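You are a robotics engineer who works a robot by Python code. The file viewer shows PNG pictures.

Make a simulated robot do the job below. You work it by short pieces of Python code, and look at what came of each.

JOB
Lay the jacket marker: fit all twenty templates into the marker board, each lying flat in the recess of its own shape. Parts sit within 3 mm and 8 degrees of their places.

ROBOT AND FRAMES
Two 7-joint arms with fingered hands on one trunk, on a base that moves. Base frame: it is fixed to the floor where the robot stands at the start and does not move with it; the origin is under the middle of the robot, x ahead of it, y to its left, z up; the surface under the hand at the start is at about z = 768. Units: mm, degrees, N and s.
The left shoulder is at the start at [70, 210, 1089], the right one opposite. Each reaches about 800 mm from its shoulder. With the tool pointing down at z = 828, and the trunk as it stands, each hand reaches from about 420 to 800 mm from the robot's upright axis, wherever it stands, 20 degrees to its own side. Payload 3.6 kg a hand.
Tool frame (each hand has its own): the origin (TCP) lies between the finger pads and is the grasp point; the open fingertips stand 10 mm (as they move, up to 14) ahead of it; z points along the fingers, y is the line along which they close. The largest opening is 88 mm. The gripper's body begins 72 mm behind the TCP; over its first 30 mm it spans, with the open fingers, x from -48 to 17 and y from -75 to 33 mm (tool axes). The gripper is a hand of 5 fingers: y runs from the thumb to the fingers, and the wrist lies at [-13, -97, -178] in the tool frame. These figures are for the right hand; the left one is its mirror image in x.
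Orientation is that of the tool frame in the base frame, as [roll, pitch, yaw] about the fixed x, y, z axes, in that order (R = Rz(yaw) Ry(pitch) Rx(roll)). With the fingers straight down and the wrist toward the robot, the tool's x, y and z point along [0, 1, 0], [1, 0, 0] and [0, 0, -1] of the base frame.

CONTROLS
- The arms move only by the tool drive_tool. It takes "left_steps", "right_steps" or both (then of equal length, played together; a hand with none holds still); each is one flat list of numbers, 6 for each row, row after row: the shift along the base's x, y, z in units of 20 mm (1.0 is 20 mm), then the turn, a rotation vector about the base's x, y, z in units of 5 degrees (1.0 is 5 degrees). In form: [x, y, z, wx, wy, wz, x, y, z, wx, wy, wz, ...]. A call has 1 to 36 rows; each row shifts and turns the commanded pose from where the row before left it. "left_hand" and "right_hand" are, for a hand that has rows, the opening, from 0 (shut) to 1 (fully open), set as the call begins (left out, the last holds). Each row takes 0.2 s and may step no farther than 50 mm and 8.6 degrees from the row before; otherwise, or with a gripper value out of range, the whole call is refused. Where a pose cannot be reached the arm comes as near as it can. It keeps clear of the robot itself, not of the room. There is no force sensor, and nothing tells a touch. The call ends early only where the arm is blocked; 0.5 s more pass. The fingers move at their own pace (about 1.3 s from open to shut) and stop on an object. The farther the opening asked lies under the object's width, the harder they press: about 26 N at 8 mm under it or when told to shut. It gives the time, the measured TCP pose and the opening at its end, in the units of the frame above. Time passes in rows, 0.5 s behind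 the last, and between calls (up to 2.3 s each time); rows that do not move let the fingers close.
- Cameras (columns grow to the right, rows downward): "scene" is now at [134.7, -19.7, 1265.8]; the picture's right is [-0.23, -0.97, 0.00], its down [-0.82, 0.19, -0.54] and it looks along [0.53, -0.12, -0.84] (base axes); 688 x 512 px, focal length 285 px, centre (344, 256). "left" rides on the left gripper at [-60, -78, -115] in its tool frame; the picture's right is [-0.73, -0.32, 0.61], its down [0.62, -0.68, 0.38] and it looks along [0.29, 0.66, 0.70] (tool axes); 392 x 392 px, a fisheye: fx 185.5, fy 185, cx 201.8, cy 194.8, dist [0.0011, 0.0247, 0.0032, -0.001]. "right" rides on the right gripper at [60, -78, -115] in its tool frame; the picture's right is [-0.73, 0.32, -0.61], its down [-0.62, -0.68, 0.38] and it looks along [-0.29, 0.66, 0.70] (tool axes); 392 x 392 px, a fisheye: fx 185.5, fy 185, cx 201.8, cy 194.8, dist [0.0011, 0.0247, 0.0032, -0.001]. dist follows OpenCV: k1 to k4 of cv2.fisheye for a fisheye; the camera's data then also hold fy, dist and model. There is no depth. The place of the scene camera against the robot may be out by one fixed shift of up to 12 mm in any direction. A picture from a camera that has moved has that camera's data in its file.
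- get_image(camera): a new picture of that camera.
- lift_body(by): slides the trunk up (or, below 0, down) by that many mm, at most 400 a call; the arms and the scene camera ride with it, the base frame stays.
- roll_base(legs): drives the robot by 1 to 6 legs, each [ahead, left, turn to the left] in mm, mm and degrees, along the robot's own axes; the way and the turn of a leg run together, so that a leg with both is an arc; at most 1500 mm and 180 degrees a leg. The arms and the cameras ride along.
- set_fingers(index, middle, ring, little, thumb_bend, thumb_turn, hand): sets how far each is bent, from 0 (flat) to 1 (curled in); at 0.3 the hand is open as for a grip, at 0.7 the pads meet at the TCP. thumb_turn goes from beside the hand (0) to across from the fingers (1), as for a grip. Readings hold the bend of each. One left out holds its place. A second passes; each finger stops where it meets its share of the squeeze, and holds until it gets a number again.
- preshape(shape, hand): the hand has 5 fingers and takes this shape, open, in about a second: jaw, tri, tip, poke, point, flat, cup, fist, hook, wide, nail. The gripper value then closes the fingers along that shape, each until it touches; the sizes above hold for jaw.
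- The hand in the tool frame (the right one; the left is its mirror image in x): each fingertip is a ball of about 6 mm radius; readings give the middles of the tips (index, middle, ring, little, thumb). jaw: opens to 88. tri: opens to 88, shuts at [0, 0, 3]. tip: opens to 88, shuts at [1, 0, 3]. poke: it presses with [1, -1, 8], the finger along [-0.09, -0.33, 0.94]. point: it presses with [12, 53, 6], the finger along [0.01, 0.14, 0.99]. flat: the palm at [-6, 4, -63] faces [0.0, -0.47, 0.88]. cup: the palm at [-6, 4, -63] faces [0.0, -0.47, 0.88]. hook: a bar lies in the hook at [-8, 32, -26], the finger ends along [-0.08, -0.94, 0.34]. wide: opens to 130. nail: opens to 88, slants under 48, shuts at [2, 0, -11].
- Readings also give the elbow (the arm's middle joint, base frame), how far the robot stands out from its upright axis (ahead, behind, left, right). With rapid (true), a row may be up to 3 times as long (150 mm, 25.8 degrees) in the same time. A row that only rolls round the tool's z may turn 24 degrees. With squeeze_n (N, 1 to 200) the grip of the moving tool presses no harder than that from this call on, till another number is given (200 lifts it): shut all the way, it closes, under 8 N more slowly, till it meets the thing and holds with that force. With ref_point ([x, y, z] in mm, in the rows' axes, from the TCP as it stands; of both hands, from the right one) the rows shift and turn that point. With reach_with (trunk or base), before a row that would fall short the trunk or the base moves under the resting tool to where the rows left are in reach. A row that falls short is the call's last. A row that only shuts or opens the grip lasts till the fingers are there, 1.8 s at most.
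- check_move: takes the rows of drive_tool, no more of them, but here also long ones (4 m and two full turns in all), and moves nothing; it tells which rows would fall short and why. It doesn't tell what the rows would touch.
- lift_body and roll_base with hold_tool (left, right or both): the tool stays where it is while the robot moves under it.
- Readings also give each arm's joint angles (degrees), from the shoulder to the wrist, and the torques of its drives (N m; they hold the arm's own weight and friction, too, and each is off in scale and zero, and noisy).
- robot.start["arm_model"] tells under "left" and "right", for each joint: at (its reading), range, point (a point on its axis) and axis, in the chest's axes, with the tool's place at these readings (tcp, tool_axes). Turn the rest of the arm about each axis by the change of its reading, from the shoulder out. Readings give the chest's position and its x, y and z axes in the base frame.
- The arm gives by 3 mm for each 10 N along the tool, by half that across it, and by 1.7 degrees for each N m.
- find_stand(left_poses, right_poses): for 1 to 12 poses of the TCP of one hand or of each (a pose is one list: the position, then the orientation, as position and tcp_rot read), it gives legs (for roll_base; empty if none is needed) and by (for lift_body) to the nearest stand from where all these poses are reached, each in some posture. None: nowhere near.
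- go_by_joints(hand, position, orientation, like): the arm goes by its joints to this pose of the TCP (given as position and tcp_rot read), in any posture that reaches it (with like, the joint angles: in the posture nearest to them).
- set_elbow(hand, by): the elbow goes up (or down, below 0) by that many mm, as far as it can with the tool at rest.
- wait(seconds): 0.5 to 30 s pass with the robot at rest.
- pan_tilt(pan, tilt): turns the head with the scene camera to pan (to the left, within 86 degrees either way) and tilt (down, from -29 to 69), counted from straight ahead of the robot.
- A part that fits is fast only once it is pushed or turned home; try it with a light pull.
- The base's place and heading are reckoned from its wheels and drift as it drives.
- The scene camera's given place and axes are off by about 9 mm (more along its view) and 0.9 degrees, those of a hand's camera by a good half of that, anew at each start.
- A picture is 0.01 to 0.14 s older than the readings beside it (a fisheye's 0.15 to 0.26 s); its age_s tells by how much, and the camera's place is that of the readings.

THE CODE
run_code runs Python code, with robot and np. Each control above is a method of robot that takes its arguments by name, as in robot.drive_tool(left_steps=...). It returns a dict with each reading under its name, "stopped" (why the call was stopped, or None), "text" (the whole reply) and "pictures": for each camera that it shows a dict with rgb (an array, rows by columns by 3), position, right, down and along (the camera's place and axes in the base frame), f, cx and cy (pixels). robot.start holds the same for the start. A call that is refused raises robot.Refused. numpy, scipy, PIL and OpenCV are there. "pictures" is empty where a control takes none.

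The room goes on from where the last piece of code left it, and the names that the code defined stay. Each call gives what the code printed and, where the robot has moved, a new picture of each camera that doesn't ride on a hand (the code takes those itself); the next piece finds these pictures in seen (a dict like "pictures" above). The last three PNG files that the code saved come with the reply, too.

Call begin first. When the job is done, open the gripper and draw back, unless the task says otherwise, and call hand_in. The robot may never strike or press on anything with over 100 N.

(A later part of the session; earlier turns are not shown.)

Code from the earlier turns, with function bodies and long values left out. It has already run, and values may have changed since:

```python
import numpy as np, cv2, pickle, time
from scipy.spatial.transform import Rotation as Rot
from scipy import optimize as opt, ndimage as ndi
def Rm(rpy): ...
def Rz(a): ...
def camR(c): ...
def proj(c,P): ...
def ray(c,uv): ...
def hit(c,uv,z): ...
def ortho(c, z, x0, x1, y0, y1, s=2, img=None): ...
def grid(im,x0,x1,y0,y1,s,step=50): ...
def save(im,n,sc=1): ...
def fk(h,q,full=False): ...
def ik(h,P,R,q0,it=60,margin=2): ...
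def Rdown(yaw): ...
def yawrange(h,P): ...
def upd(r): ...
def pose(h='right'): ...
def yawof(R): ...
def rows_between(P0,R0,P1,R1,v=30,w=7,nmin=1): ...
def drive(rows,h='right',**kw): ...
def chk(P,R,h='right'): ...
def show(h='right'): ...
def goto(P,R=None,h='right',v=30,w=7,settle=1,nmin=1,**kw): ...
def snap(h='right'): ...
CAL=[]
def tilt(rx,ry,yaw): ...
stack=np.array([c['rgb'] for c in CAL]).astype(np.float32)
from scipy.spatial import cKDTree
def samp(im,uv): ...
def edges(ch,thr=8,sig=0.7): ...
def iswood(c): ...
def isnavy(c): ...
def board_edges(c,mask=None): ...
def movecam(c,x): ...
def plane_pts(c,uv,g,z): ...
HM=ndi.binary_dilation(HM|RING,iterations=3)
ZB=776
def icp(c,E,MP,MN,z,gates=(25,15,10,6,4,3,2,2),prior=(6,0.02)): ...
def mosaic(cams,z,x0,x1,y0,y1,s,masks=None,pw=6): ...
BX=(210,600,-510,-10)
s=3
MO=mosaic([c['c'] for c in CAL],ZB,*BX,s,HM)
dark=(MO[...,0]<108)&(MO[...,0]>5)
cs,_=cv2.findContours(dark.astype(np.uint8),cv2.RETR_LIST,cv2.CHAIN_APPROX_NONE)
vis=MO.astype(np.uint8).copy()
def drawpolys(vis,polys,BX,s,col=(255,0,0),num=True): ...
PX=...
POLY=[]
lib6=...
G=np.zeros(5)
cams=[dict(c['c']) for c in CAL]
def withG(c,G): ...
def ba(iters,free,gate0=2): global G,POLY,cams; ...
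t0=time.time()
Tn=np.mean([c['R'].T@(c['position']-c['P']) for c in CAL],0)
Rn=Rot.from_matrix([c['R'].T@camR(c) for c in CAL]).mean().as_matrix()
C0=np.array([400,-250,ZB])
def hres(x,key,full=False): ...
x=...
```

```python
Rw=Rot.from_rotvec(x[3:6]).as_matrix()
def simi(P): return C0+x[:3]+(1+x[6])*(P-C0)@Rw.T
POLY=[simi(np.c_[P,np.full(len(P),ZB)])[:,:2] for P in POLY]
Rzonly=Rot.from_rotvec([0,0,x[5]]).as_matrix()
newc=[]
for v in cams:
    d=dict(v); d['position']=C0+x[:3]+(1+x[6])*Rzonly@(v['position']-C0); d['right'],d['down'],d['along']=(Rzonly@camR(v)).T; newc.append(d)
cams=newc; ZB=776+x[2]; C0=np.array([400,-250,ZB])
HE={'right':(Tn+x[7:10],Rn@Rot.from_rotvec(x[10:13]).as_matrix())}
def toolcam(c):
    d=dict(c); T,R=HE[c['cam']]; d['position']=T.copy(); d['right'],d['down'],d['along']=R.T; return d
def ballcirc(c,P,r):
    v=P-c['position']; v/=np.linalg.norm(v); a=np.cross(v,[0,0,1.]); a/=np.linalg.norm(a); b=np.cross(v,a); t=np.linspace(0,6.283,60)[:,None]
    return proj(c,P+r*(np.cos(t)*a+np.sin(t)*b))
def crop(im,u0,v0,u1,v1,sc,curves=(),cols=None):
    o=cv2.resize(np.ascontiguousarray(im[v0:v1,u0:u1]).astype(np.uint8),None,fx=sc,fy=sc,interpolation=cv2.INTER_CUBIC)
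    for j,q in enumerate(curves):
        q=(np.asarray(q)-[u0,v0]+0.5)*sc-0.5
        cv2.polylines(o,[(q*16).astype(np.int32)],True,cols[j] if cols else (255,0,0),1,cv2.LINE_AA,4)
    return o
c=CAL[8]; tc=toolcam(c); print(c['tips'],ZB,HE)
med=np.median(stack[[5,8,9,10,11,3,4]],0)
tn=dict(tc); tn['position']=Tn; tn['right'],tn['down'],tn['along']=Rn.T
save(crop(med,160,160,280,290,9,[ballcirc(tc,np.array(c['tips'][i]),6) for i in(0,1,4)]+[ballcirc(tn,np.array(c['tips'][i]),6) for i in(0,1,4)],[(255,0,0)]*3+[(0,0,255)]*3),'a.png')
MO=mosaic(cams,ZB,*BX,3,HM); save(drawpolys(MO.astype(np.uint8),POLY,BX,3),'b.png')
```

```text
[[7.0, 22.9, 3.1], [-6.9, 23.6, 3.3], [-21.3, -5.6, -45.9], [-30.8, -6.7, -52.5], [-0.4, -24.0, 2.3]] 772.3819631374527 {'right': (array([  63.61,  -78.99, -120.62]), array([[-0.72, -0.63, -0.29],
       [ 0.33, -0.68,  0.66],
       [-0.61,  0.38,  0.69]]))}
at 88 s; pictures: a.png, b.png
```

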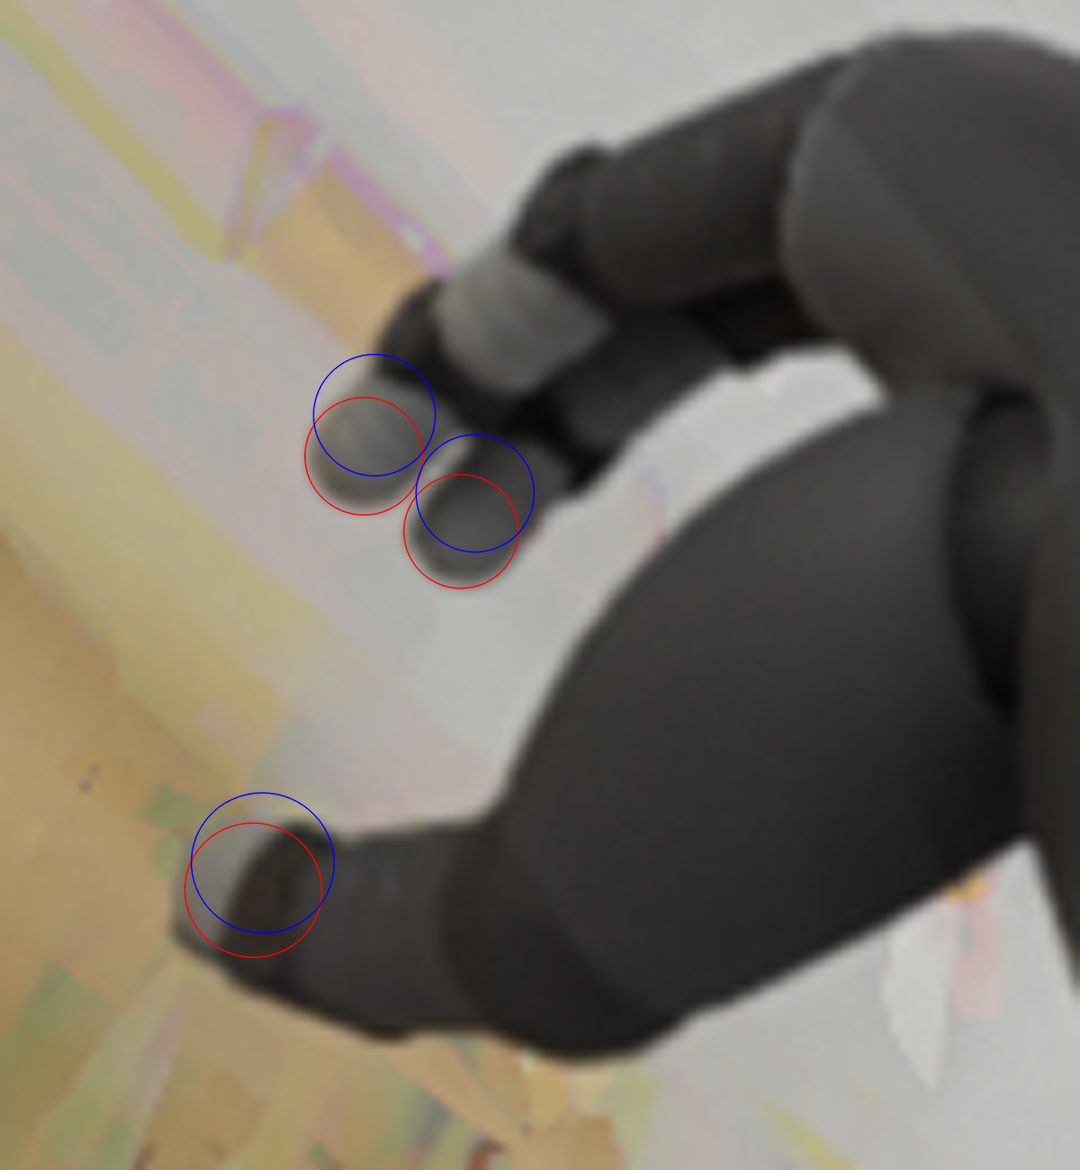

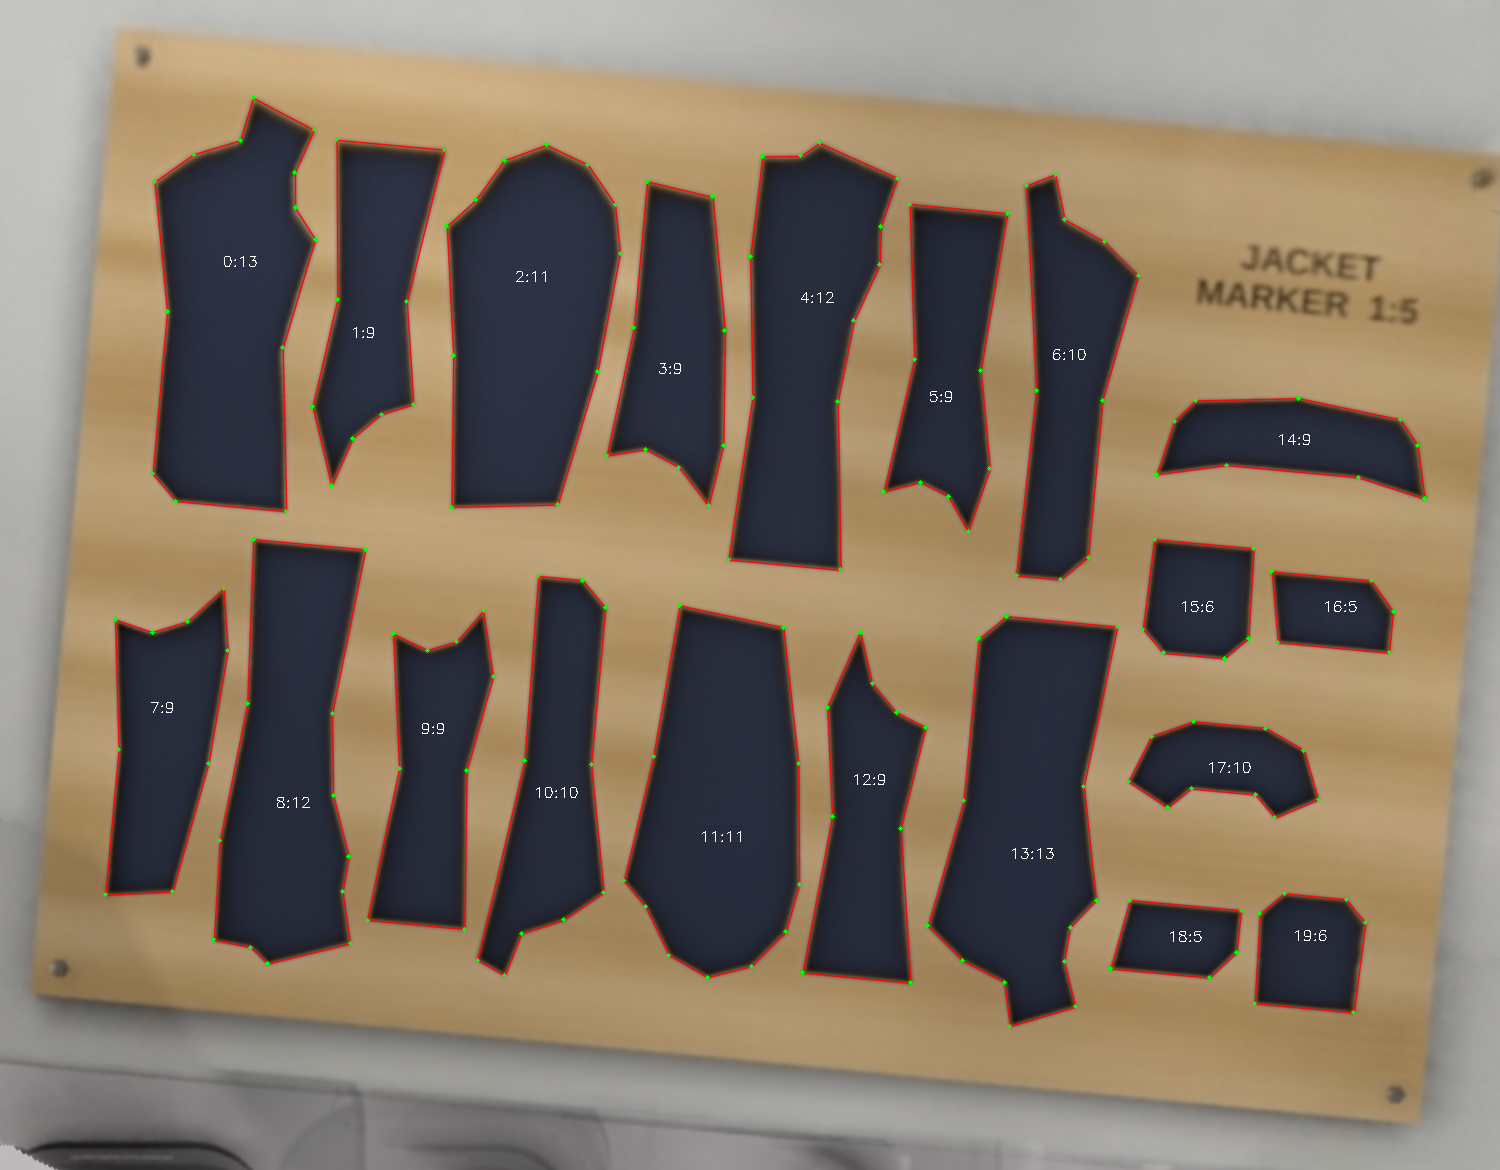

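```python
lib7=r'''
def setcam(c,Pt,Rt):
    d=dict(c); T,R=HE[c['cam']]; d['position']=Pt+Rt@T; d['right'],d['down'],d['along']=(Rt@R).T; return d
def wcam(c):
    # camera in the base frame from the arm's readings (mean of commanded and measured place)
    return setcam(c,0.6*c['P']+0.4*(c['Pc']+[0,0,-1.0]),c['R'])
def toolpose(c):
    T,R=HE[c['cam']]; Rt=camR(c)@R.T; return c['position']-Rt@T,Rt
'''
open('lib7.py','w').write(lib7); exec(lib7)
pickle.dump(dict(POLY=POLY,HE=HE,ZB=ZB,G=G,HM=HM),open('map.pkl','wb'))
V=[]
for x_,y_,z_,a in((330,-560,830,0),(310,-530,825,60),(320,-520,825,-45)):
    goto([x_,y_,z_],Rdown(a),settle=2); V.append(snap())
show()
save(np.hstack([c['rgb'] for c in V]),'a.png',1.4)
ims=[]
for c in V:
    u=proj(wcam(c),[305,-530,772]).astype(int); u=np.clip(u,65,392-65); ims.append(crop(c['rgb'],u[0]-65,u[1]-65,u[0]+65,u[1]+65,4))
save(np.hstack(ims),'b.png')
```

```text
right [ 320.8 -520.4  822.2] [179.9, 0.2, 45.4] w 34.2 q [78.7, 84.8, -108.9, 101.2, 38.5, -51.2, 88.8] chest [-126.2, -1.1, 1168.7] base [-126.1, 0.9, -0.1] t 97.8
at 98 s; pictures: scene, a.png, b.png
```

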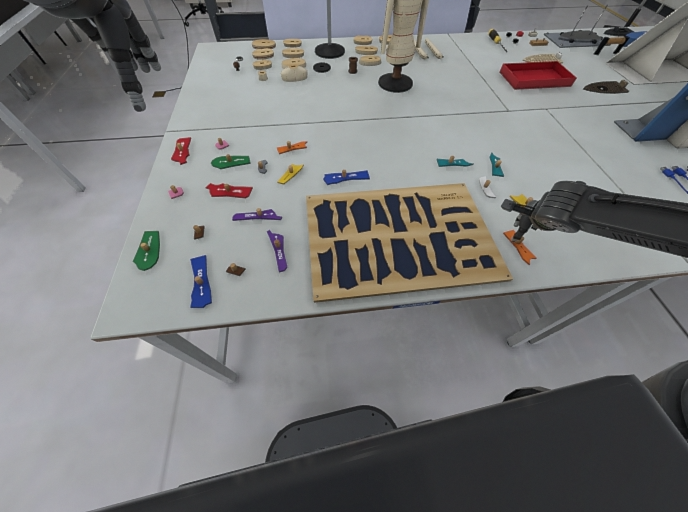

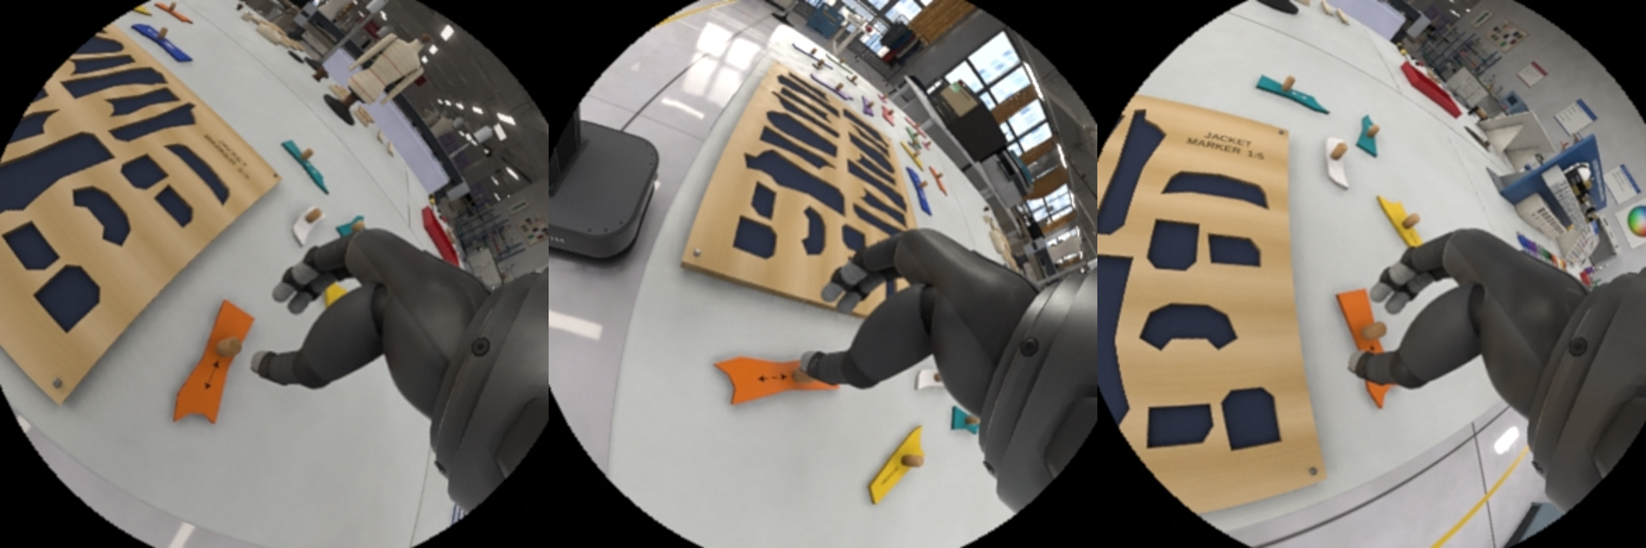

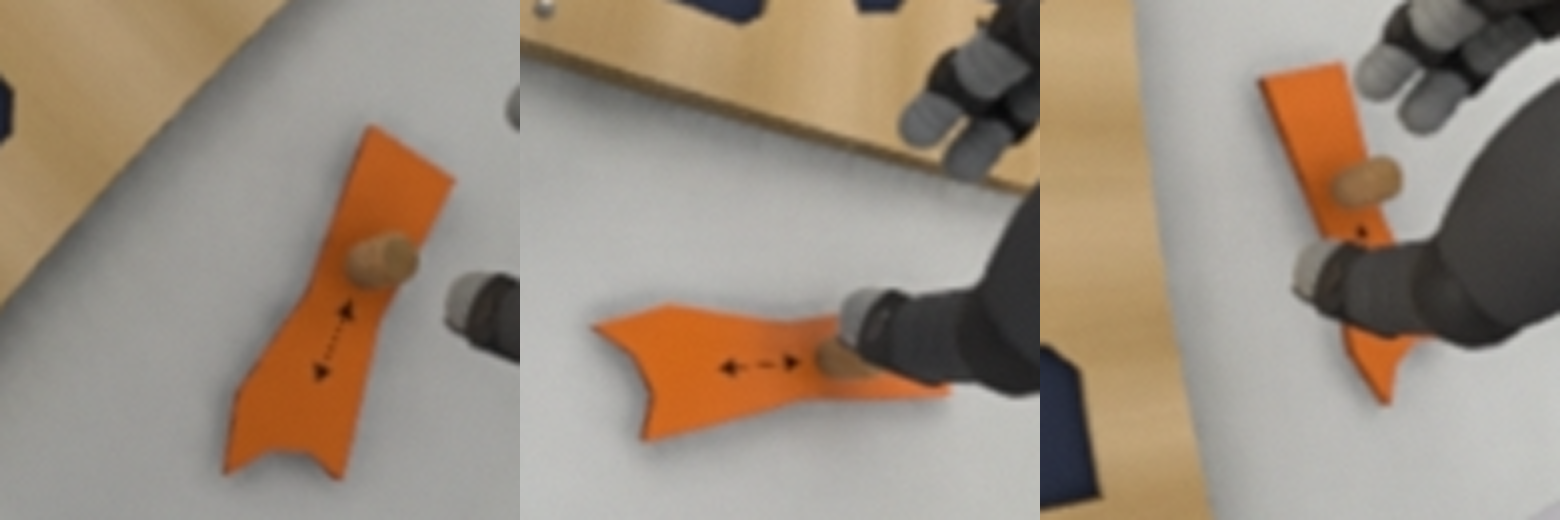

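```python
lib8=r'''
from scipy.special import ndtr
SEG=Segs(POLY)
def centroid(P):
    x,y=P.T; x2,y2=np.roll(x,-1),np.roll(y,-1); cr=x*y2-x2*y
    return np.array([((x+x2)*cr).sum(),((y+y2)*cr).sum()])/(3*cr.sum())
CEN=[centroid(P) for P in POLY]
def inset(P,d):
    T=np.roll(P,-1,0)-P; T/=np.linalg.norm(T,axis=1,keepdims=True); N=np.c_[T[:,1],-T[:,0]]; N0=np.roll(N,1,0)
    return P-d*(N+N0)/(1+(N*N0).sum(1))[:,None]
def loc_board(c,mask=None,gates=(8,6,4,3,2,1.5,1.5,1),prior=(2.0,0.004),skip=(),E=None):
    # c: camera guess in the map frame -> refined camera
    uv,g=board_edges(c,mask) if E is None else E; c0=c; x=np.zeros(6); S=SEG
    for gate in gates:
        c=movecam(c0,x); p,n,s=plane_pts(c,uv,g,ZB); i,r,t,cs=S.match(p,n)
        tan=((p-c['position'][:2])*S.N[i]).sum(1)/(c['position'][2]-ZB); wall=np.maximum(tan,0); r=r-G[0]*wall-G[1]*s
        k=(np.abs(r)<gate*np.maximum(s,1))&(cs>0.85)&(t>1.5*s)&(t<S.L[i]-1.5*s)&(s<3.5)&(ray(c,uv)[:,2]<-0.15)&~np.isin(S.pid[i],list(skip))
        if k.sum()<25: return c0,dict(n=int(k.sum()),sd=9,x=x*0)
        N=S.N[i[k]]
        J=np.stack([((hit(movecam(c0,x+e),uv[k],ZB)[:,:2]-p[k])*N).sum(1)/e.sum() for e in np.diag([.1,.1,.1,1e-3,1e-3,1e-3])],-1)
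        w=1/s[k]/np.sqrt(1+(r[k]/s[k]/(gate/4))**2)/np.where(wall[k]>0.15,2,1)/0.6; W=np.r_[[1/prior[0]]*3,[1/prior[1]]*3]
        x=x-np.linalg.lstsq(np.vstack([J*w[:,None],np.diag(W)]),np.r_[r[k]*w,W*x],rcond=None)[0]
    return movecam(c0,x),dict(n=int(k.sum()),sd=round(float(np.std(r[k]/s[k])),2),x=np.r_[x[:3],np.degrees(x[3:])])
def lin(c):
    if 'lin' not in c: c['lin']=(c['rgb'].astype(np.float32)/255)**2.2
    return c['lin']
def srgb(l): return np.clip(l,1e-5,None)**(1/2.2)*255
def outline(P,step=1.5,gap=1.2):
    pts=[];ns=[]
    for a,b in zip(P,np.roll(P,-1,0)):
        L=np.linalg.norm(b-a); T=(b-a)/L; n=max(1,int((L-2*gap)/step))
        t=gap+(np.arange(n)+.5)/n*(L-2*gap); pts.append(a+t[:,None]*T); ns+=[[T[1],-T[0]]]*n
    pts=np.vstack(pts); return np.c_[pts,np.zeros(len(pts))],np.c_[np.array(ns),np.zeros(len(pts))]
SIG=0.95
def profile_fit(c,u,nu,w,rng,okcol,ks=(0.12,0.25,0.45),half=2.5):
    # u: points, nu: outward normals, w: width of the side band (px). returns offset, quality
    ds=np.arange(-rng,rng+.01,0.25); L=15
    tt=-half+np.linspace(0,1,L)[None,:]*(2*half+w[:,None])
    pos=u[:,None,None,:]+(ds[None,:,None]+tt[:,None,:])[...,None]*nu[:,None,None,:]
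    I=samp(lin(c),pos)
    b1=ndtr(-tt/SIG); b3=ndtr((tt-w[:,None])/SIG); best=None
    for k in ks:
        A=np.stack([b1+k*(1-b1-b3),b3],-1); Ai=np.linalg.pinv(A)
        co=np.einsum('nkl,ndlc->ndkc',Ai,I); res=I-np.einsum('nlk,ndkc->ndlc',A,co)
        e=(res**2).sum((2,3)); tot=((I-I.mean(2,keepdims=True))**2).sum((2,3))+1e-9
        sc=(e+2e-4)/tot
        if best is None: best=[sc,co]
        else: m=sc<best[0]; best[0]=np.where(m,sc,best[0]); best[1]=np.where(m[...,None,None],co,best[1])
    sc,co=best; top=srgb(co[:,:,0]); bg=srgb(co[:,:,1])
    ok=okcol(top,bg); s2=np.where(ok,sc,9)+0.002*np.abs(ds)[None]
    j=s2.argmin(1); n=np.arange(len(u)); jj=np.clip(j,1,len(ds)-2)
    a,b,cc=sc[n,jj-1],sc[n,jj],sc[n,jj+1]; d=ds[jj]+0.25*np.clip(0.5*(a-cc)/np.maximum(a-2*b+cc,1e-9),-1,1)
    good=(s2[n,j]<0.15)&(j==jj)&(b<=a)&(b<=cc)
    return d,good,b
def colsim(a,ref):
    ref=np.array(ref,float); na=np.linalg.norm(a,axis=-1)+1e-6; nr=np.linalg.norm(ref)
    return np.degrees(np.arccos(np.clip((a@ref)/na/nr,-1,1))),na/nr
COL=dict(orange=(200,95,28),yellow=(205,175,30),white=(215,210,210),teal=(20,125,130),blue=(35,65,165),purple=(100,45,140),red=(170,35,42),green=(30,115,55),pink=(205,110,160),brown=(85,50,30),gray=(108,110,118))
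RCOL=['red','teal','green','yellow','blue','orange','purple','yellow','blue','orange','purple','green','teal','red','white','pink','brown','gray','brown','pink']
def colok(name):
    ref=COL[name]
    def f(top,bg):
        a,b=colsim(top,ref); a2,b2=colsim(bg,ref)
        if name=='white': return (a<5)&(b>0.7)&((a2>6)|(b2<b*0.93))
        if name=='gray': return (a<6)&(b>0.6)&(b<1.35)&((a2>7)|(b2>b*1.2)|(b2<b*0.7))
        if name=='brown': return (a<10)&(b>0.5)&(b<1.5)&((a2>10)|(b2>1.6*b))
        return (a<11)&(b>0.5)&(b<1.4)&((a2>9)|(b2<0.5*b))
    return f
PP=dict(cl=1.0,th=4.0,kr=5.5,kh=20.0,ZT=767.0)
KN={}
def ppoly(i,cl=None): return inset(POLY[i],PP['cl'] if cl is None else cl)-CEN[i]
def knob_sil(c,t,R,k,kr=None,kh=None):
    a=np.linspace(0,6.283,32,endpoint=False); kr=kr or PP['kr']; kh=kh or PP['kh']
    ring=np.c_[k[0]+kr*np.cos(a),k[1]+kr*np.sin(a),a*0]; q=proj(c,t+np.vstack([ring,ring+[0,0,kh]])@R.T)
    return cv2.convexHull(q.astype(np.float32))[:,0]
def measure(c,i,t,R,rng,mask=None,cl=None,th=None):
    th=PP['th'] if th is None else th
    X,N=outline(ppoly(i,cl)); T=np.c_[-N[:,1],N[:,0],N[:,2]]
    u=proj(c,t+X@R.T); tu=proj(c,t+(X+.2*T)@R.T)-u; nu=np.c_[tu[:,1],-tu[:,0]]; nu/=np.linalg.norm(nu,axis=1,keepdims=True)
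    nu*=np.sign(((proj(c,t+(X+.2*N)@R.T)-u)*nu).sum(1))[:,None]
    w=np.maximum(((proj(c,t+(X-[0,0,th])@R.T)-u)*nu).sum(1),0)
    ok=(u>5).all(1)&(u[:,0]<c['rgb'].shape[1]-6)&(u[:,1]<c['rgb'].shape[0]-6)
    if mask is not None: ok&=samp(mask.astype(np.float32),u)<0.01
    if i in KN:
        hull=knob_sil(c,t,R,KN[i]); ok&=np.array([cv2.pointPolygonTest(hull,(float(a),float(b)),True)<-2 for a,b in u])
    if ok.sum()==0: return X[:0],N[:0],u[:0],nu[:0],w[:0],0
    X,N,u,nu,w=X[ok],N[ok],u[ok],nu[ok],w[ok]
    d,good,q=profile_fit(c,u,nu,w,rng,colok(RCOL[i]))
    return X[good],N[good],(u+d[:,None]*nu)[good],nu[good],w[good],int(ok.sum())
def fit_piece(cs,i,t,R,free=(1,1,0,0,0,1,0),rngs=(5,3,2,1.5),masks=None,prior=None,pivot=None):
    # free: x,y,z,rx,ry,rz,clearance ; prior: sigmas for the same
    t=np.array(t,float); t0,R0=t.copy(),R.copy(); x=np.zeros(7); free=np.array(free,bool)
    piv=t0 if pivot is None else np.array(pivot,float)
    sg=np.array(prior if prior is not None else [30,30,30,30,30,60,5],float)
    def tr(x):
        dR=Rot.from_rotvec(x[3:6],degrees=True).as_matrix(); return piv+x[:3]+dR@(t0-piv),dR@R0
    for rng in rngs:
        t,R=tr(x); cl0=x[6]
        M=[measure(c,i,t,R,rng,(masks[j] if isinstance(masks,list) else masks),PP['cl']+cl0) for j,c in enumerate(cs)]
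        def res(x):
            t,R=tr(x); return np.concatenate([((proj(c,t+(m[0]-(x[6]-cl0)*m[1])@R.T)-m[2])*m[3]).sum(1) for c,m in zip(cs,M)])
        if sum(len(m[0]) for m in M)<8: return t,R,dict(n=0,of=1,sd=9,x=x,cl=0,M=M,se=x*0+9)
        for it in range(4):
            r=res(x); J=np.stack([(res(x+e*.05)-r)/.05 for e in np.eye(7)[free]],-1)
            w=1/np.sqrt(1+(r/max(0.3,rng/5))**2)/0.5
            A=np.vstack([J*w[:,None],np.diag(1/sg[free])])
            x[free]-=np.linalg.lstsq(A,np.r_[r*w,x[free]/sg[free]],rcond=None)[0]
    r=res(x); t,R=tr(x); inl=np.abs(r)<0.7; se=np.zeros(7); se[free]=np.sqrt(np.diag(np.linalg.inv(A.T@A)))
    return t,R,dict(n=int(inl.sum()),of=sum(m[5] for m in M),sd=round(float(np.sqrt(np.mean(r[inl]**2))),2) if inl.any() else 9,x=x,cl=round(PP['cl']+x[6],2),M=M,se=se)
def brief(inf): return {k:v for k,v in inf.items() if k not in('M',)}
def colmask(im,name):
    a,b=colsim(im.astype(np.float32),COL[name])
    if name=='white': return (a<4)&(b>0.93)
    if name=='gray': return (a<5)&(b>0.55)&(b<1.25)
    if name=='brown': return (a<9)&(b>0.4)&(b<1.35)
    return (a<11)&(b>0.4)&(b<1.45)
def find_piece(c,i,xy,mask=None,rad=85,cand=None,angs=None):
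    z=PP['ZT']+PP['th']*0.7; bx=(xy[0]-rad,xy[0]+rad,xy[1]-rad,xy[1]+rad)
    o=ortho(c,z,*bx,1); m=colmask(o,RCOL[i]).astype(np.float32)
    if RCOL[i]=='white':
        g=o.astype(np.float32); m=((g[...,0]>np.median(g[...,0])*1.08)&(colsim(g,COL['white'])[0]<5)).astype(np.float32)
    val=np.ones_like(m) if mask is None else 1-np.clip(ortho(c,z,*bx,1,img=mask.astype(np.float32)),0,1)
    val*=(o.sum(-1)>0); sc=(2*m-1)*val; sc[iswood(o.astype(np.float32))]=0; out=[]
    for j in (cand or [i]):
        best=(-1e9,)
        for a in (angs if angs is not None else range(-180,180,3)):
            P=ppoly(j)@Rz(a)[:2,:2].T; T=np.zeros((161,161),np.float32); cv2.fillPoly(T,[((80-P[:,::-1])*16).astype(np.int32)],1,8,4)
            r=cv2.matchTemplate(np.pad(sc,80)[rad-25:rad+25+161,rad-25:rad+25+161],T,cv2.TM_CCORR); _,v,_,l=cv2.minMaxLoc(r)
            if v>best[0]: best=(v,a,xy[0]-(l[1]-25),xy[1]-(l[0]-25),v/T.sum())
        out.append((j,)+best)
    return out
def overlay(c,i,t,R,sc=5,half=75,inf=None,j=0,rec=None):
    P=ppoly(i); P=np.c_[P,np.zeros(len(P))]
    def dense(P): return np.vstack([a+np.linspace(0,1,8,endpoint=False)[:,None]*(b-a) for a,b in zip(P,np.roll(P,-1,0))])
    cur=[proj(c,t+dense(P)@R.T)]; cols=[(0,255,0)]
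    if i in KN: cur.append(knob_sil(c,t,R,KN[i])); cols.append((0,255,255))
    if rec is not None: cur.append(proj(c,dense(np.c_[POLY[rec],np.full(len(POLY[rec]),ZB)]))); cols.append((255,0,255))
    u=np.clip(proj(c,t).astype(int),half,np.array(c['rgb'].shape[1::-1])-half)
    o=crop(c['rgb'],u[0]-half,u[1]-half,u[0]+half,u[1]+half,sc,cur,cols)
    if inf is not None:
        for q in (inf['M'][j][2]-(u-half)+.5)*sc-.5: cv2.circle(o,(int(round(q[0])),int(round(q[1]))),1,(255,255,255),-1)
    return o
'''
open('lib8.py','w').write(lib8); exec(lib8)
VC=[]
for c in V:
    cc,inf=loc_board(wcam(c),HM); VC.append(cc); print(inf)
f=find_piece(VC[0],5,(300,-535),HM,cand=[5,9]); print(f)
for j,v,a,x_,y_,_ in f:
    t,R,inf=fit_piece(VC,j,[x_,y_,771],Rz(a),free=(1,1,1,0,0,1,1),masks=HM); print(j,t,brief(inf))
    save(np.hstack([overlay(c,j,t,R,4,65,inf,k) for k,c in enumerate(VC)]),f'p{j}.png')
```

```text
{'n': 958, 'sd': 0.12, 'x': array([ 0.09, -1.11, -0.89, -0.06, -0.11, -0.09])}
{'n': 460, 'sd': 0.12, 'x': array([-0.78, -1.88,  0.27, -0.07, -0.17, -0.18])}
{'n': 1015, 'sd': 0.16, 'x': array([-0.85, -1.44,  0.68,  0.25, -0.04,  0.38])}
[(5, 1669.0, 9, 310, -555, np.float32(0.6555381)), (9, 1768.0, -171, 312, -555, np.float32(0.6971609))]
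5 [ 313.74 -557.02  765.49] {'n': 254, 'of': 394, 'sd': 0.19, 'x': array([ 3.74, -2.02, -5.51,  0.  ,  0.  , -0.6 , -0.9 ]), 'cl': np.float64(0.1), 'se': array([0.15, 0.06, 0.17, 0.  , 0.  , 0.1 , 0.04])}
9 [ 314.03 -556.63  765.52] {'n': 326, 'of': 385, 'sd': 0.14, 'x': array([ 2.03, -1.63, -5.48,  0.  ,  0.  ,  1.35, -0.88]), 'cl': np.float64(0.12), 'se': array([0.09, 0.06, 0.14, 0.  , 0.  , 0.08, 0.04])}
at 98 s; pictures: p5.png, p9.png
```

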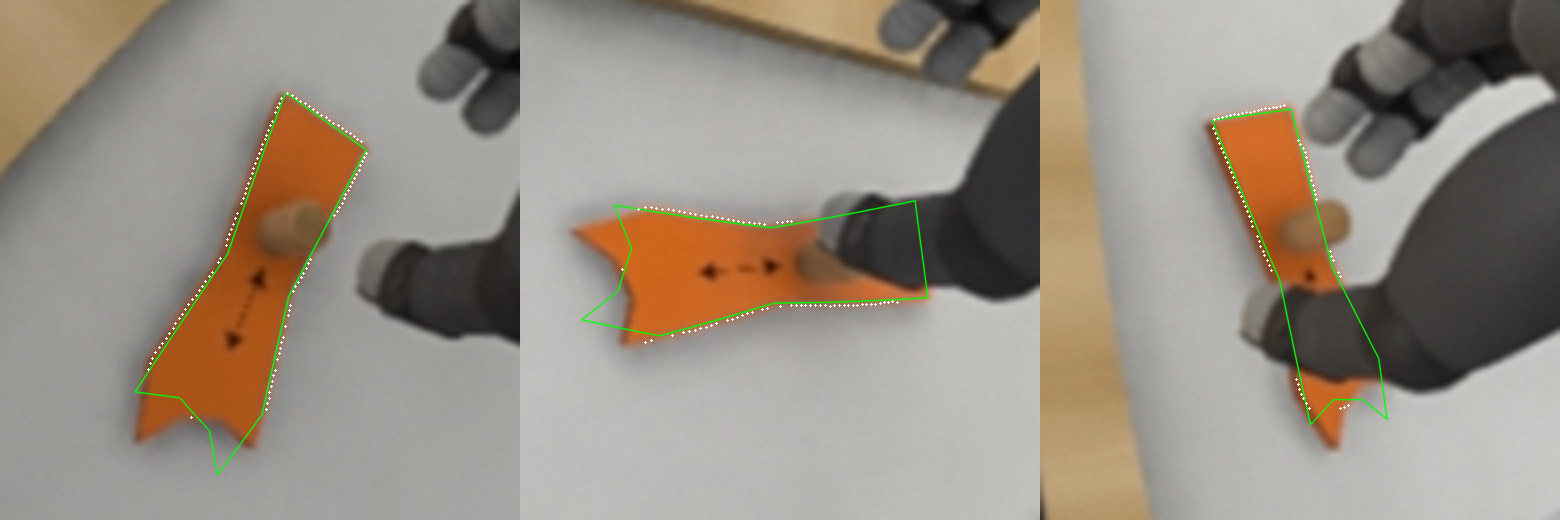

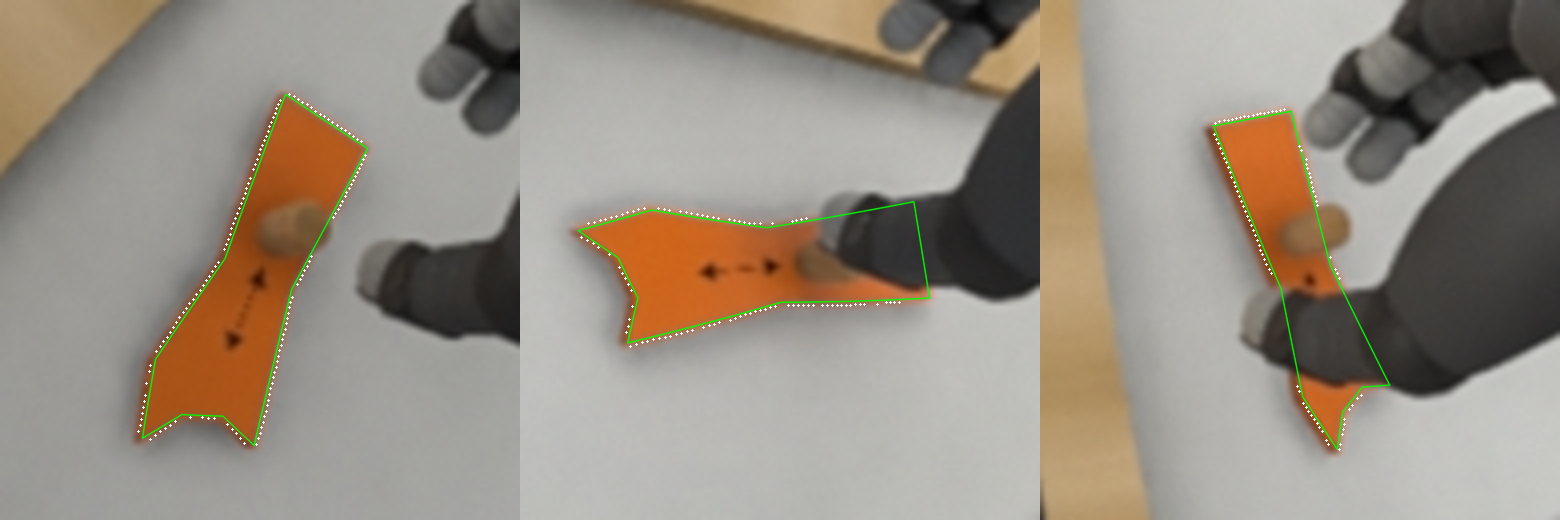

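```python
try:
    import matplotlib; matplotlib.use('Agg'); import matplotlib.pyplot as plt; print('mpl ok')
except Exception as e: print(e)
def esf(c,polys,z,sel,chn=None):
    S=Segs(polys); yy,xx=np.mgrid[5:387,5:387]; uv=np.c_[xx.ravel(),yy.ravel()].astype(float)
    uv=uv[(~HM[5:387,5:387].ravel())&(ray(c,uv)[:,2]<-0.5)]
    p=hit(c,uv,z)[:,:2]; tr=cKDTree(S.pts); d,j=tr.query(p); k=d<7; uv,p,j=uv[k],p[k],j[k]; i=S.ids[j]
    r=((p-S.V[i])*S.N[i]).sum(1); t=((p-S.V[i])*S.T[i]).sum(1)
    gx=((hit(c,uv+[1,0],z)[:,:2]-p)*S.N[i]).sum(1); gy=((hit(c,uv+[0,1],z)[:,:2]-p)*S.N[i]).sum(1); s=np.hypot(gx,gy)
    tan=((p-c['position'][:2])*S.N[i]).sum(1)/(c['position'][2]-z)
    k=(t>4)&(t<S.L[i]-4)&sel(tan)&(s<1.4)
    return (r/s)[k],c['rgb'][uv[k,1].astype(int),uv[k,0].astype(int)].astype(float),s[k],tan[k]
def table(D):
    r=np.concatenate([d[0] for d in D]); I=np.vstack([d[1] for d in D]); print('s',np.concatenate([d[2] for d in D]).mean(),'tan',np.concatenate([d[3] for d in D]).mean())
    for b in np.arange(-4.5,4.6,.5):
        k=np.abs(r-b)<.25; print(b,k.sum(),I[k].mean(0).round(0),(((I[k]/255)**2.2).mean(0)*100).round(1))
print('recess near'); table([esf(c,POLY,ZB,lambda t:t<-0.2) for c in cams[:12]])
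print('recess far'); table([esf(c,POLY,ZB,lambda t:(t>0.5)&(t<0.7)) for c in cams[:12]])
Pw=(np.c_[ppoly(9,0),np.zeros(9)]@R.T+t)[:,:2]
print('piece far'); table([esf(c,[Pw],t[2],lambda t:t>0.05) for c in VC])
print('piece near'); table([esf(c,[Pw],t[2],lambda t:t<-0.3) for c in VC])
```

```text
No module named 'matplotlib'
recess near
s 1.099265770509837 tan -0.38754532985404844
-4.5 1529 [38. 43. 58.] [1.6 2.  3.9]
-4.0 1549 [38. 43. 57.] [1.5 2.  3.8]
-3.5 1591 [38. 42. 56.] [1.5 1.9 3.6]
-3.0 1632 [37. 41. 54.] [1.5 1.8 3.4]
-2.5 1625 [36. 39. 51.] [1.4 1.6 2.9]
-2.0 1633 [37. 37. 45.] [1.4 1.5 2.3]
-1.5 1609 [42. 39. 43.] [2.  1.7 2. ]
-1.0 1634 [60. 53. 50.] [4.3 3.3 2.8]
-0.5 1597 [90. 78. 67.] [10.4  7.7  5.4]
0.0 1572 [124. 108.  88.] [21.  15.3  9.8]
0.5 1578 [153. 132. 105.] [32.9 23.9 14.3]
1.0 1539 [170. 145. 112.] [41.1 29.3 16.5]
1.5 1551 [176. 149. 112.] [44.4 31.1 16.5]
2.0 1559 [177. 149. 109.] [45.2 31.1 15.6]
2.5 1521 [177. 149. 107.] [45.2 30.8 15. ]
3.0 1515 [177. 148. 106.] [45.2 30.7 14.7]
3.5 1441 [177. 148. 106.] [45.3 30.6 14.6]
4.0 1309 [177. 148. 105.] [45.  30.4 14.5]
4.5 1188 [177. 148. 105.] [44.9 30.5 14.6]
recess far
s 1.2247955556692547 tan 0.5795274042961661
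-4.5 380 [34. 38. 51.] [1.2 1.5 2.9]
-4.0 384 [33. 36. 48.] [1.2 1.4 2.5]
-3.5 407 [33. 35. 44.] [1.2 1.3 2.1]
-3.0 379 [35. 35. 41.] [1.3 1.3 1.8]
-2.5 402 [42. 39. 40.] [2.  1.6 1.7]
-2.0 432 [52. 45. 40.] [3.2 2.3 1.8]
-1.5 408 [65. 54. 43.] [5.4 3.6 2.2]
-1.0 437 [81. 67. 49.] [8.5 5.6 2.8]
-0.5 427 [105.  87.  62.] [14.7  9.7  4.7]
0.0 438 [132. 111.  81.] [24.  16.3  8.2]
0.5 402 [156. 132.  97.] [34.4 23.8 12.2]
1.0 460 [170. 144. 106.] [41.2 28.7 14.7]
1.5 434 [175. 148. 108.] [44.2 30.4 15.2]
2.0 402 [177. 148. 106.] [44.8 30.6 14.8]
2.5 397 [176. 147. 105.] [44.5 30.2 14.4]
3.0 387 [177. 148. 105.] [45.1 30.4 14.3]
3.5 373 [178. 148. 105.] [45.4 30.6 14.4]
4.0 326 [179. 149. 105.] [46.  31.  14.5]
4.5 284 [179. 150. 106.] [46.3 31.3 14.8]
piece far
s 1.1363157018648768 tan 0.29011197995857596
-4.5 68 [181.  93.  33.] [48.4 11.1  1.2]
-4.0 71 [182.  94.  34.] [49.3 11.3  1.3]
-3.5 81 [180.  93.  34.] [47.7 11.   1.3]
-3.0 84 [180.  93.  36.] [47.6 11.1  1.4]
-2.5 81 [176.  93.  39.] [45.5 11.   1.6]
-2.0 82 [174.  95.  46.] [44.2 11.6  2.3]
-1.5 86 [169.  98.  55.] [41.3 12.4  3.6]
-1.0 82 [166. 106.  71.] [39.6 14.7  6.2]
-0.5 87 [162. 115.  88.] [37.8 17.6 10. ]
0.0 82 [161. 127. 109.] [37.2 22.  15.8]
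0.5 83 [158. 135. 122.] [35.4 25.1 20.5]
1.0 82 [156. 142. 134.] [34.2 27.8 24.7]
1.5 80 [152. 145. 140.] [32.5 29.2 27.1]
2.0 82 [151. 148. 144.] [32.  30.3 28.9]
2.5 86 [151. 149. 146.] [31.8 31.1 29.8]
3.0 84 [153. 152. 149.] [33.  32.5 31.3]
3.5 91 [154. 153. 151.] [33.5 33.1 31.8]
4.0 82 [155. 154. 152.] [34.  33.6 32.3]
4.5 89 [157. 157. 154.] [35.1 34.7 33.3]
piece near
s 1.2098981167396534 tan -0.4287687297477463
-4.5 27 [165.  81.  25.] [39.4  8.3  0.6]
-4.0 24 [165.  81.  25.] [39.   8.2  0.6]
-3.5 31 [169.  83.  26.] [41.2  8.7  0.7]
-3.0 31 [171.  85.  27.] [42.3  9.   0.8]
-2.5 28 [173.  86.  29.] [43.4  9.4  0.9]
-2.0 30 [173.  87.  33.] [43.3  9.7  1.1]
-1.5 27 [167.  86.  35.] [40.3  9.4  1.3]
-1.0 26 [160.  84.  38.] [36.5  8.8  1.6]
-0.5 25 [147.  80.  41.] [30.3  7.8  1.8]
0.0 25 [138.  79.  47.] [26.2  7.6  2.4]
0.5 29 [132.  84.  59.] [23.6  8.8  4.2]
1.0 25 [132.  96.  78.] [23.4 11.7  7.6]
1.5 28 [133. 109.  97.] [24.  15.4 12.1]
2.0 27 [136. 118. 110.] [25.  18.6 15.8]
2.5 38 [139. 127. 120.] [26.4 21.5 19.1]
3.0 35 [140. 132. 127.] [27.  23.6 21.6]
3.5 26 [145. 140. 136.] [29.  26.7 25. ]
4.0 23 [146. 143. 140.] [29.4 28.3 27. ]
4.5 28 [148. 146. 144.] [30.2 29.6 28.4]
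at 98 s; pictures: none, as the robot has not moved
```

```python
lib9=r'''
def ycc(c):
    if 'ycc' not in c:
        im=c['rgb'].astype(np.float32); Y=im@np.array([.299,.587,.114],np.float32)
        c['ycc']=np.dstack([(Y/255)**2.2,(im[...,2]-Y)*.564,(im[...,0]-Y)*.713])
    return c['ycc']
def toRGB(v):
    Y=srgb(v[...,0]); B=Y+v[...,1]/.564; R=Y+v[...,2]/.713
    return np.stack([R,(Y-.299*R-.114*B)/.587,B],-1)
def profile_fit(c,u,nu,w,rng,okcol,ks=(0.2,0.33,0.5),half=2.8,wc=0.6):
    ds=np.arange(-rng,rng+.01,0.25); L=15
    tt=-half+np.linspace(0,1,L)[None,:]*(2*half+w[:,None])
    pos=u[:,None,None,:]+(ds[None,:,None]+tt[:,None,:])[...,None]*nu[:,None,None,:]
    I=samp(ycc(c),pos); Yg=srgb(I[...,0]); IY=I[...,0]; IC=I[...,1:]
    b1=ndtr(-tt/.76); b3=ndtr((tt-w[:,None])/.76); best=None
    for k in ks:
        A=np.stack([b1+k*(1-b1-b3),b3],-1); co=np.einsum('nkl,ndl->ndk',np.linalg.pinv(A),IY)
        e=((Yg-srgb(np.einsum('nlk,ndk->ndl',A,co)))**2).sum(2)
        if best is None: best=[e,co]
        else: m=e<best[0]; best[0]=np.where(m,e,best[0]); best[1]=np.where(m[...,None],co,best[1])
    b1=ndtr(-tt/1.4); b3=ndtr((tt-w[:,None])/1.4); A=np.stack([b1+.62*(1-b1-b3),b3],-1)
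    cc=np.einsum('nkl,ndlc->ndkc',np.linalg.pinv(A),IC); ec=((IC-np.einsum('nlk,ndkc->ndlc',A,cc))**2).sum((2,3))
    tot=((Yg-Yg.mean(2,keepdims=True))**2).sum(2)+wc*((IC-IC.mean(2,keepdims=True))**2).sum((2,3))+1e-6
    sc=(best[0]+wc*ec+30)/tot; co=np.concatenate([best[1][...,None],cc],-1)
    top=toRGB(co[:,:,0]); bg=toRGB(co[:,:,1])
    ok=okcol(top,bg); s2=np.where(ok,sc,9)+0.002*np.abs(ds)[None]
    j=s2.argmin(1); n=np.arange(len(u)); jj=np.clip(j,1,len(ds)-2)
    a,b,cc=sc[n,jj-1],sc[n,jj],sc[n,jj+1]; d=ds[jj]+0.25*np.clip(0.5*(a-cc)/np.maximum(a-2*b+cc,1e-9),-1,1)
    good=(s2[n,j]<0.2)&(j==jj)&(b<=a+.001)&(b<=cc+.001)
    global LASTQ; LASTQ=b[good]
    return d,good,b
def knob_score(c,t,R,k,kr,kh,mask):
    hull=knob_sil(c,t,R,k,kr,kh).astype(float)
    if np.sum(hull[:,0]*np.roll(hull[:,1],-1)-hull[:,1]*np.roll(hull[:,0],-1))<0: hull=hull[::-1]
    d=np.roll(hull,-1,0)-hull; L=np.linalg.norm(d,axis=1); s=np.r_[0,np.cumsum(L)]; q=(np.arange(60)+.5)/60*s[-1]
    j=np.searchsorted(s,q)-1; T=d[j]/L[j,None]; p=hull[j]+T*(q-s[j])[:,None]; n=np.c_[T[:,1],-T[:,0]]
    if 'ycg' not in c:
        y=ycc(c).copy(); y[...,0]=srgb(y[...,0]); c['ycg']=y*[1,1.5,1.5]
    g=samp(c['ycg'],p+.8*n)-samp(c['ycg'],p-.8*n); v=np.linalg.norm(g,axis=1)
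    ok=np.ones(60) if mask is None else 1-samp(mask.astype(np.float32),p)
    return (np.sqrt(v)*ok).sum()
def fit_knob(cs,i,t,R,masks=None,size=False,k0=None):
    ms=masks if isinstance(masks,list) else [masks]*len(cs)
    if k0 is None:
        P=ppoly(i); best=(-1e9,)
        ins=inset(P,4.0).astype(np.float32)
        wm=[(colsim(c['rgb'].astype(np.float32),(160,115,70))[0]<6).astype(np.float32)*(1 if m is None else ~m) for c,m in zip(cs,ms)]
        gr=np.array([(a,b) for a in np.arange(-25,25,1.) for b in np.arange(-25,25,1.) if cv2.pointPolygonTest(P.astype(np.float32),(a,b),True)>4])
        a=np.linspace(0,6.283,8,endpoint=False); body=np.vstack([np.c_[4*np.cos(a),4*np.sin(a),a*0+z] for z in(1,6,12,18)])
        sc=sum(samp(w,proj(c,t+(np.c_[gr,gr[:,0]*0][:,None]+body)@R.T)).mean(1) for c,w in zip(cs,wm))
        top=gr[sc>sc.max()-0.12*len(cs)]; k0=top[np.argmax([sum(knob_score(c,t,R,k,None,None,m) for c,m in zip(cs,ms)) for k in top])]
    f=lambda x:-sum(knob_score(c,t,R,x[:2],x[2] if size else None,x[3] if size else None,m) for c,m in zip(cs,ms))
    x0=np.r_[k0,PP['kr'],PP['kh']] if size else np.array(k0,float)
    s=opt.minimize(f,x0,method='Nelder-Mead',options=dict(initial_simplex=np.vstack([x0,x0+np.eye(len(x0))*.8]),xatol=.02,fatol=.02))
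    return s.x
'''
open('lib9.py','w').write(lib9); exec(lib9)
PP['cl']=0.5
for th in(3,4,5,6,7):
    PP['th']=th
    t,R,inf=fit_piece(VC,9,t,R,free=(1,1,1,0,0,1,1),masks=HM); print(th,t,brief(inf),LASTQ.mean().round(4))
PP['th']=5
t,R,inf=fit_piece(VC,9,t,R,free=(1,1,1,0,0,1,1),masks=HM)
k=fit_knob(VC,9,t,R,HM,size=True); print(k)
KN[9]=k[:2]; PP['kr'],PP['kh']=k[2:]
save(np.hstack([overlay(c,9,t,R,5,55,inf,j) for j,c in enumerate(VC)]),'a.png')
```

```text
3 [ 313.99 -556.7   764.8 ] {'n': 353, 'of': 384, 'sd': 0.17, 'x': array([-0.03, -0.07, -0.71,  0.  ,  0.  ,  0.08, -0.27]), 'cl': np.float64(0.23), 'se': array([0.09, 0.05, 0.14, 0.  , 0.  , 0.07, 0.03])} 0.0184
4 [ 313.98 -556.73  765.17] {'n': 348, 'of': 380, 'sd': 0.14, 'x': array([-0.01, -0.03,  0.37,  0.  ,  0.  , -0.05, -0.15]), 'cl': np.float64(0.35), 'se': array([0.09, 0.05, 0.14, 0.  , 0.  , 0.07, 0.03])} 0.0144
5 [ 313.97 -556.75  765.49] {'n': 344, 'of': 377, 'sd': 0.14, 'x': array([-0.02, -0.02,  0.32,  0.  ,  0.  , -0.04, -0.05]), 'cl': np.float64(0.45), 'se': array([0.09, 0.05, 0.13, 0.  , 0.  , 0.08, 0.03])} 0.0152
6 [ 313.95 -556.77  765.8 ] {'n': 345, 'of': 375, 'sd': 0.17, 'x': array([-0.02, -0.02,  0.3 ,  0.  ,  0.  , -0.06,  0.05]), 'cl': np.float64(0.55), 'se': array([0.09, 0.06, 0.14, 0.  , 0.  , 0.08, 0.04])} 0.0191
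7 [ 313.95 -556.79  766.06] {'n': 345, 'of': 375, 'sd': 0.21, 'x': array([-0.  , -0.03,  0.26,  0.  ,  0.  , -0.05,  0.14]), 'cl': np.float64(0.64), 'se': array([0.09, 0.06, 0.14, 0.  , 0.  , 0.08, 0.04])} 0.0259
[-8.44  1.51  6.37 18.61]
at 98 s; pictures: a.png
```

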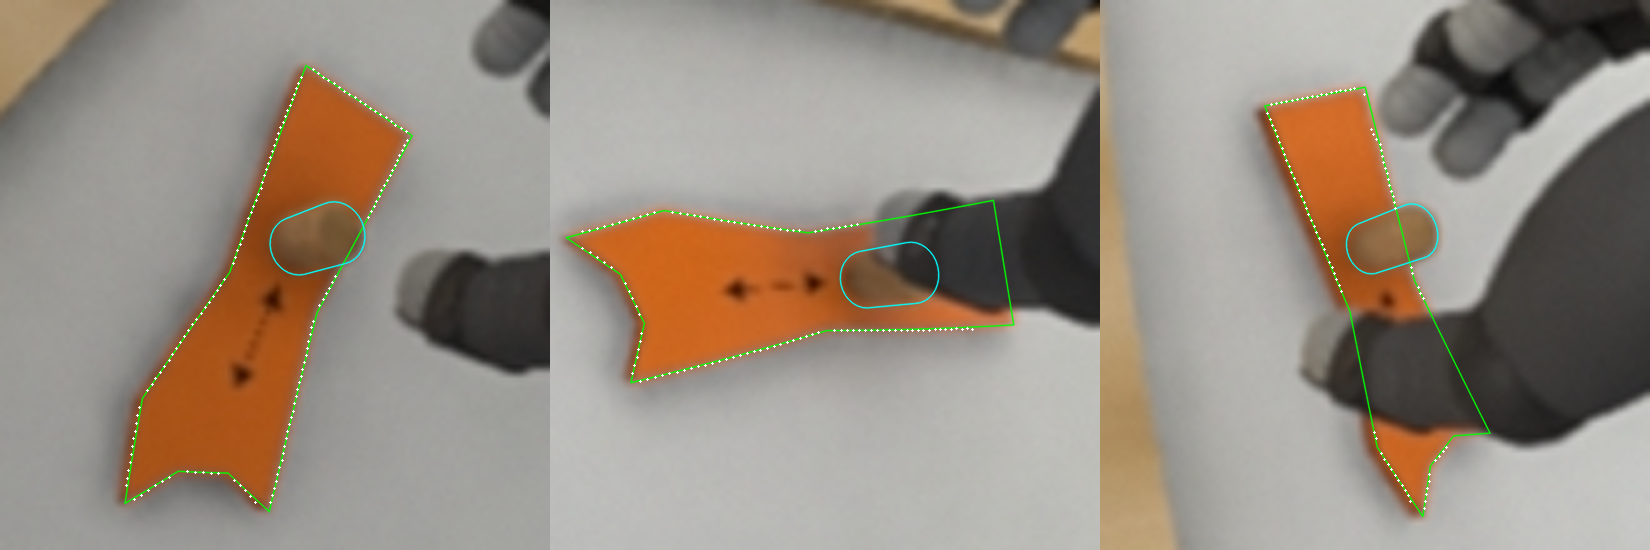

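```python
PP.update(cl=0.45,th=4.7,kr=6.1,kh=19.0,ZT=760.6)
t,R,inf=fit_piece(VC,9,t,R,free=(1,1,1,0,0,1,0),masks=HM); KN[9]=fit_knob(VC,9,t,R,HM,k0=KN[9]); print(t,KN[9])
kw=t+R@np.r_[KN[9],0]; th0=np.degrees(np.arctan2(R[1,0],R[0,0])); print(kw,th0)
print(chk([kw[0],kw[1],779],Rdown(-60))['text'])
goto([kw[0],kw[1],825],Rdown(-60))
goto([kw[0],kw[1],800],Rdown(-60),settle=2); show()
c=snap(); cc,inf=loc_board(wcam(c),HM); print(inf, toolpose(cc)[0])
t2,R2,inf=fit_piece([cc],9,t,R,masks=HM); print(t2,brief(inf))
save(overlay(cc,9,t2,R2,6,75,inf),'a.png')
```

```text
[ 313.97 -556.73  765.43] [-8.31  1.59]
[ 322.43 -556.8   765.43] -169.6315951336921
every row is in reach
right fingertips at the last pose, as now bent (base frame): [[340.0, -574.0, 777.0], [328.0, -582.0, 777.0], [301.0, -563.0, 826.0], [292.0, -567.0, 832.0], [310.0, -537.0, 777.0]]
right [ 321.7 -556.   799.3] [179.9, 0.4, 30.2] w 34.2 q [74.9, 79.5, -108.2, 91.5, 40.6, -55.0, 99.6] chest [-126.2, -1.1, 1168.7] base [-126.1, 0.9, -0.1] t 99.9
{'n': 557, 'sd': 0.16, 'x': array([ 0.08, -0.6 , -0.06,  0.05, -0.01, -0.06])} [ 321.98 -556.8   799.03]
[ 313.93 -556.94  765.43] {'n': 112, 'of': 114, 'sd': 0.18, 'x': array([-0.03, -0.22,  0.  ,  0.  ,  0.  , -0.05,  0.  ]), 'cl': np.float64(0.45), 'se': array([0.11, 0.07, 0.  , 0.  , 0.  , 0.12, 0.  ])}
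at 100 s; pictures: scene, a.png
```

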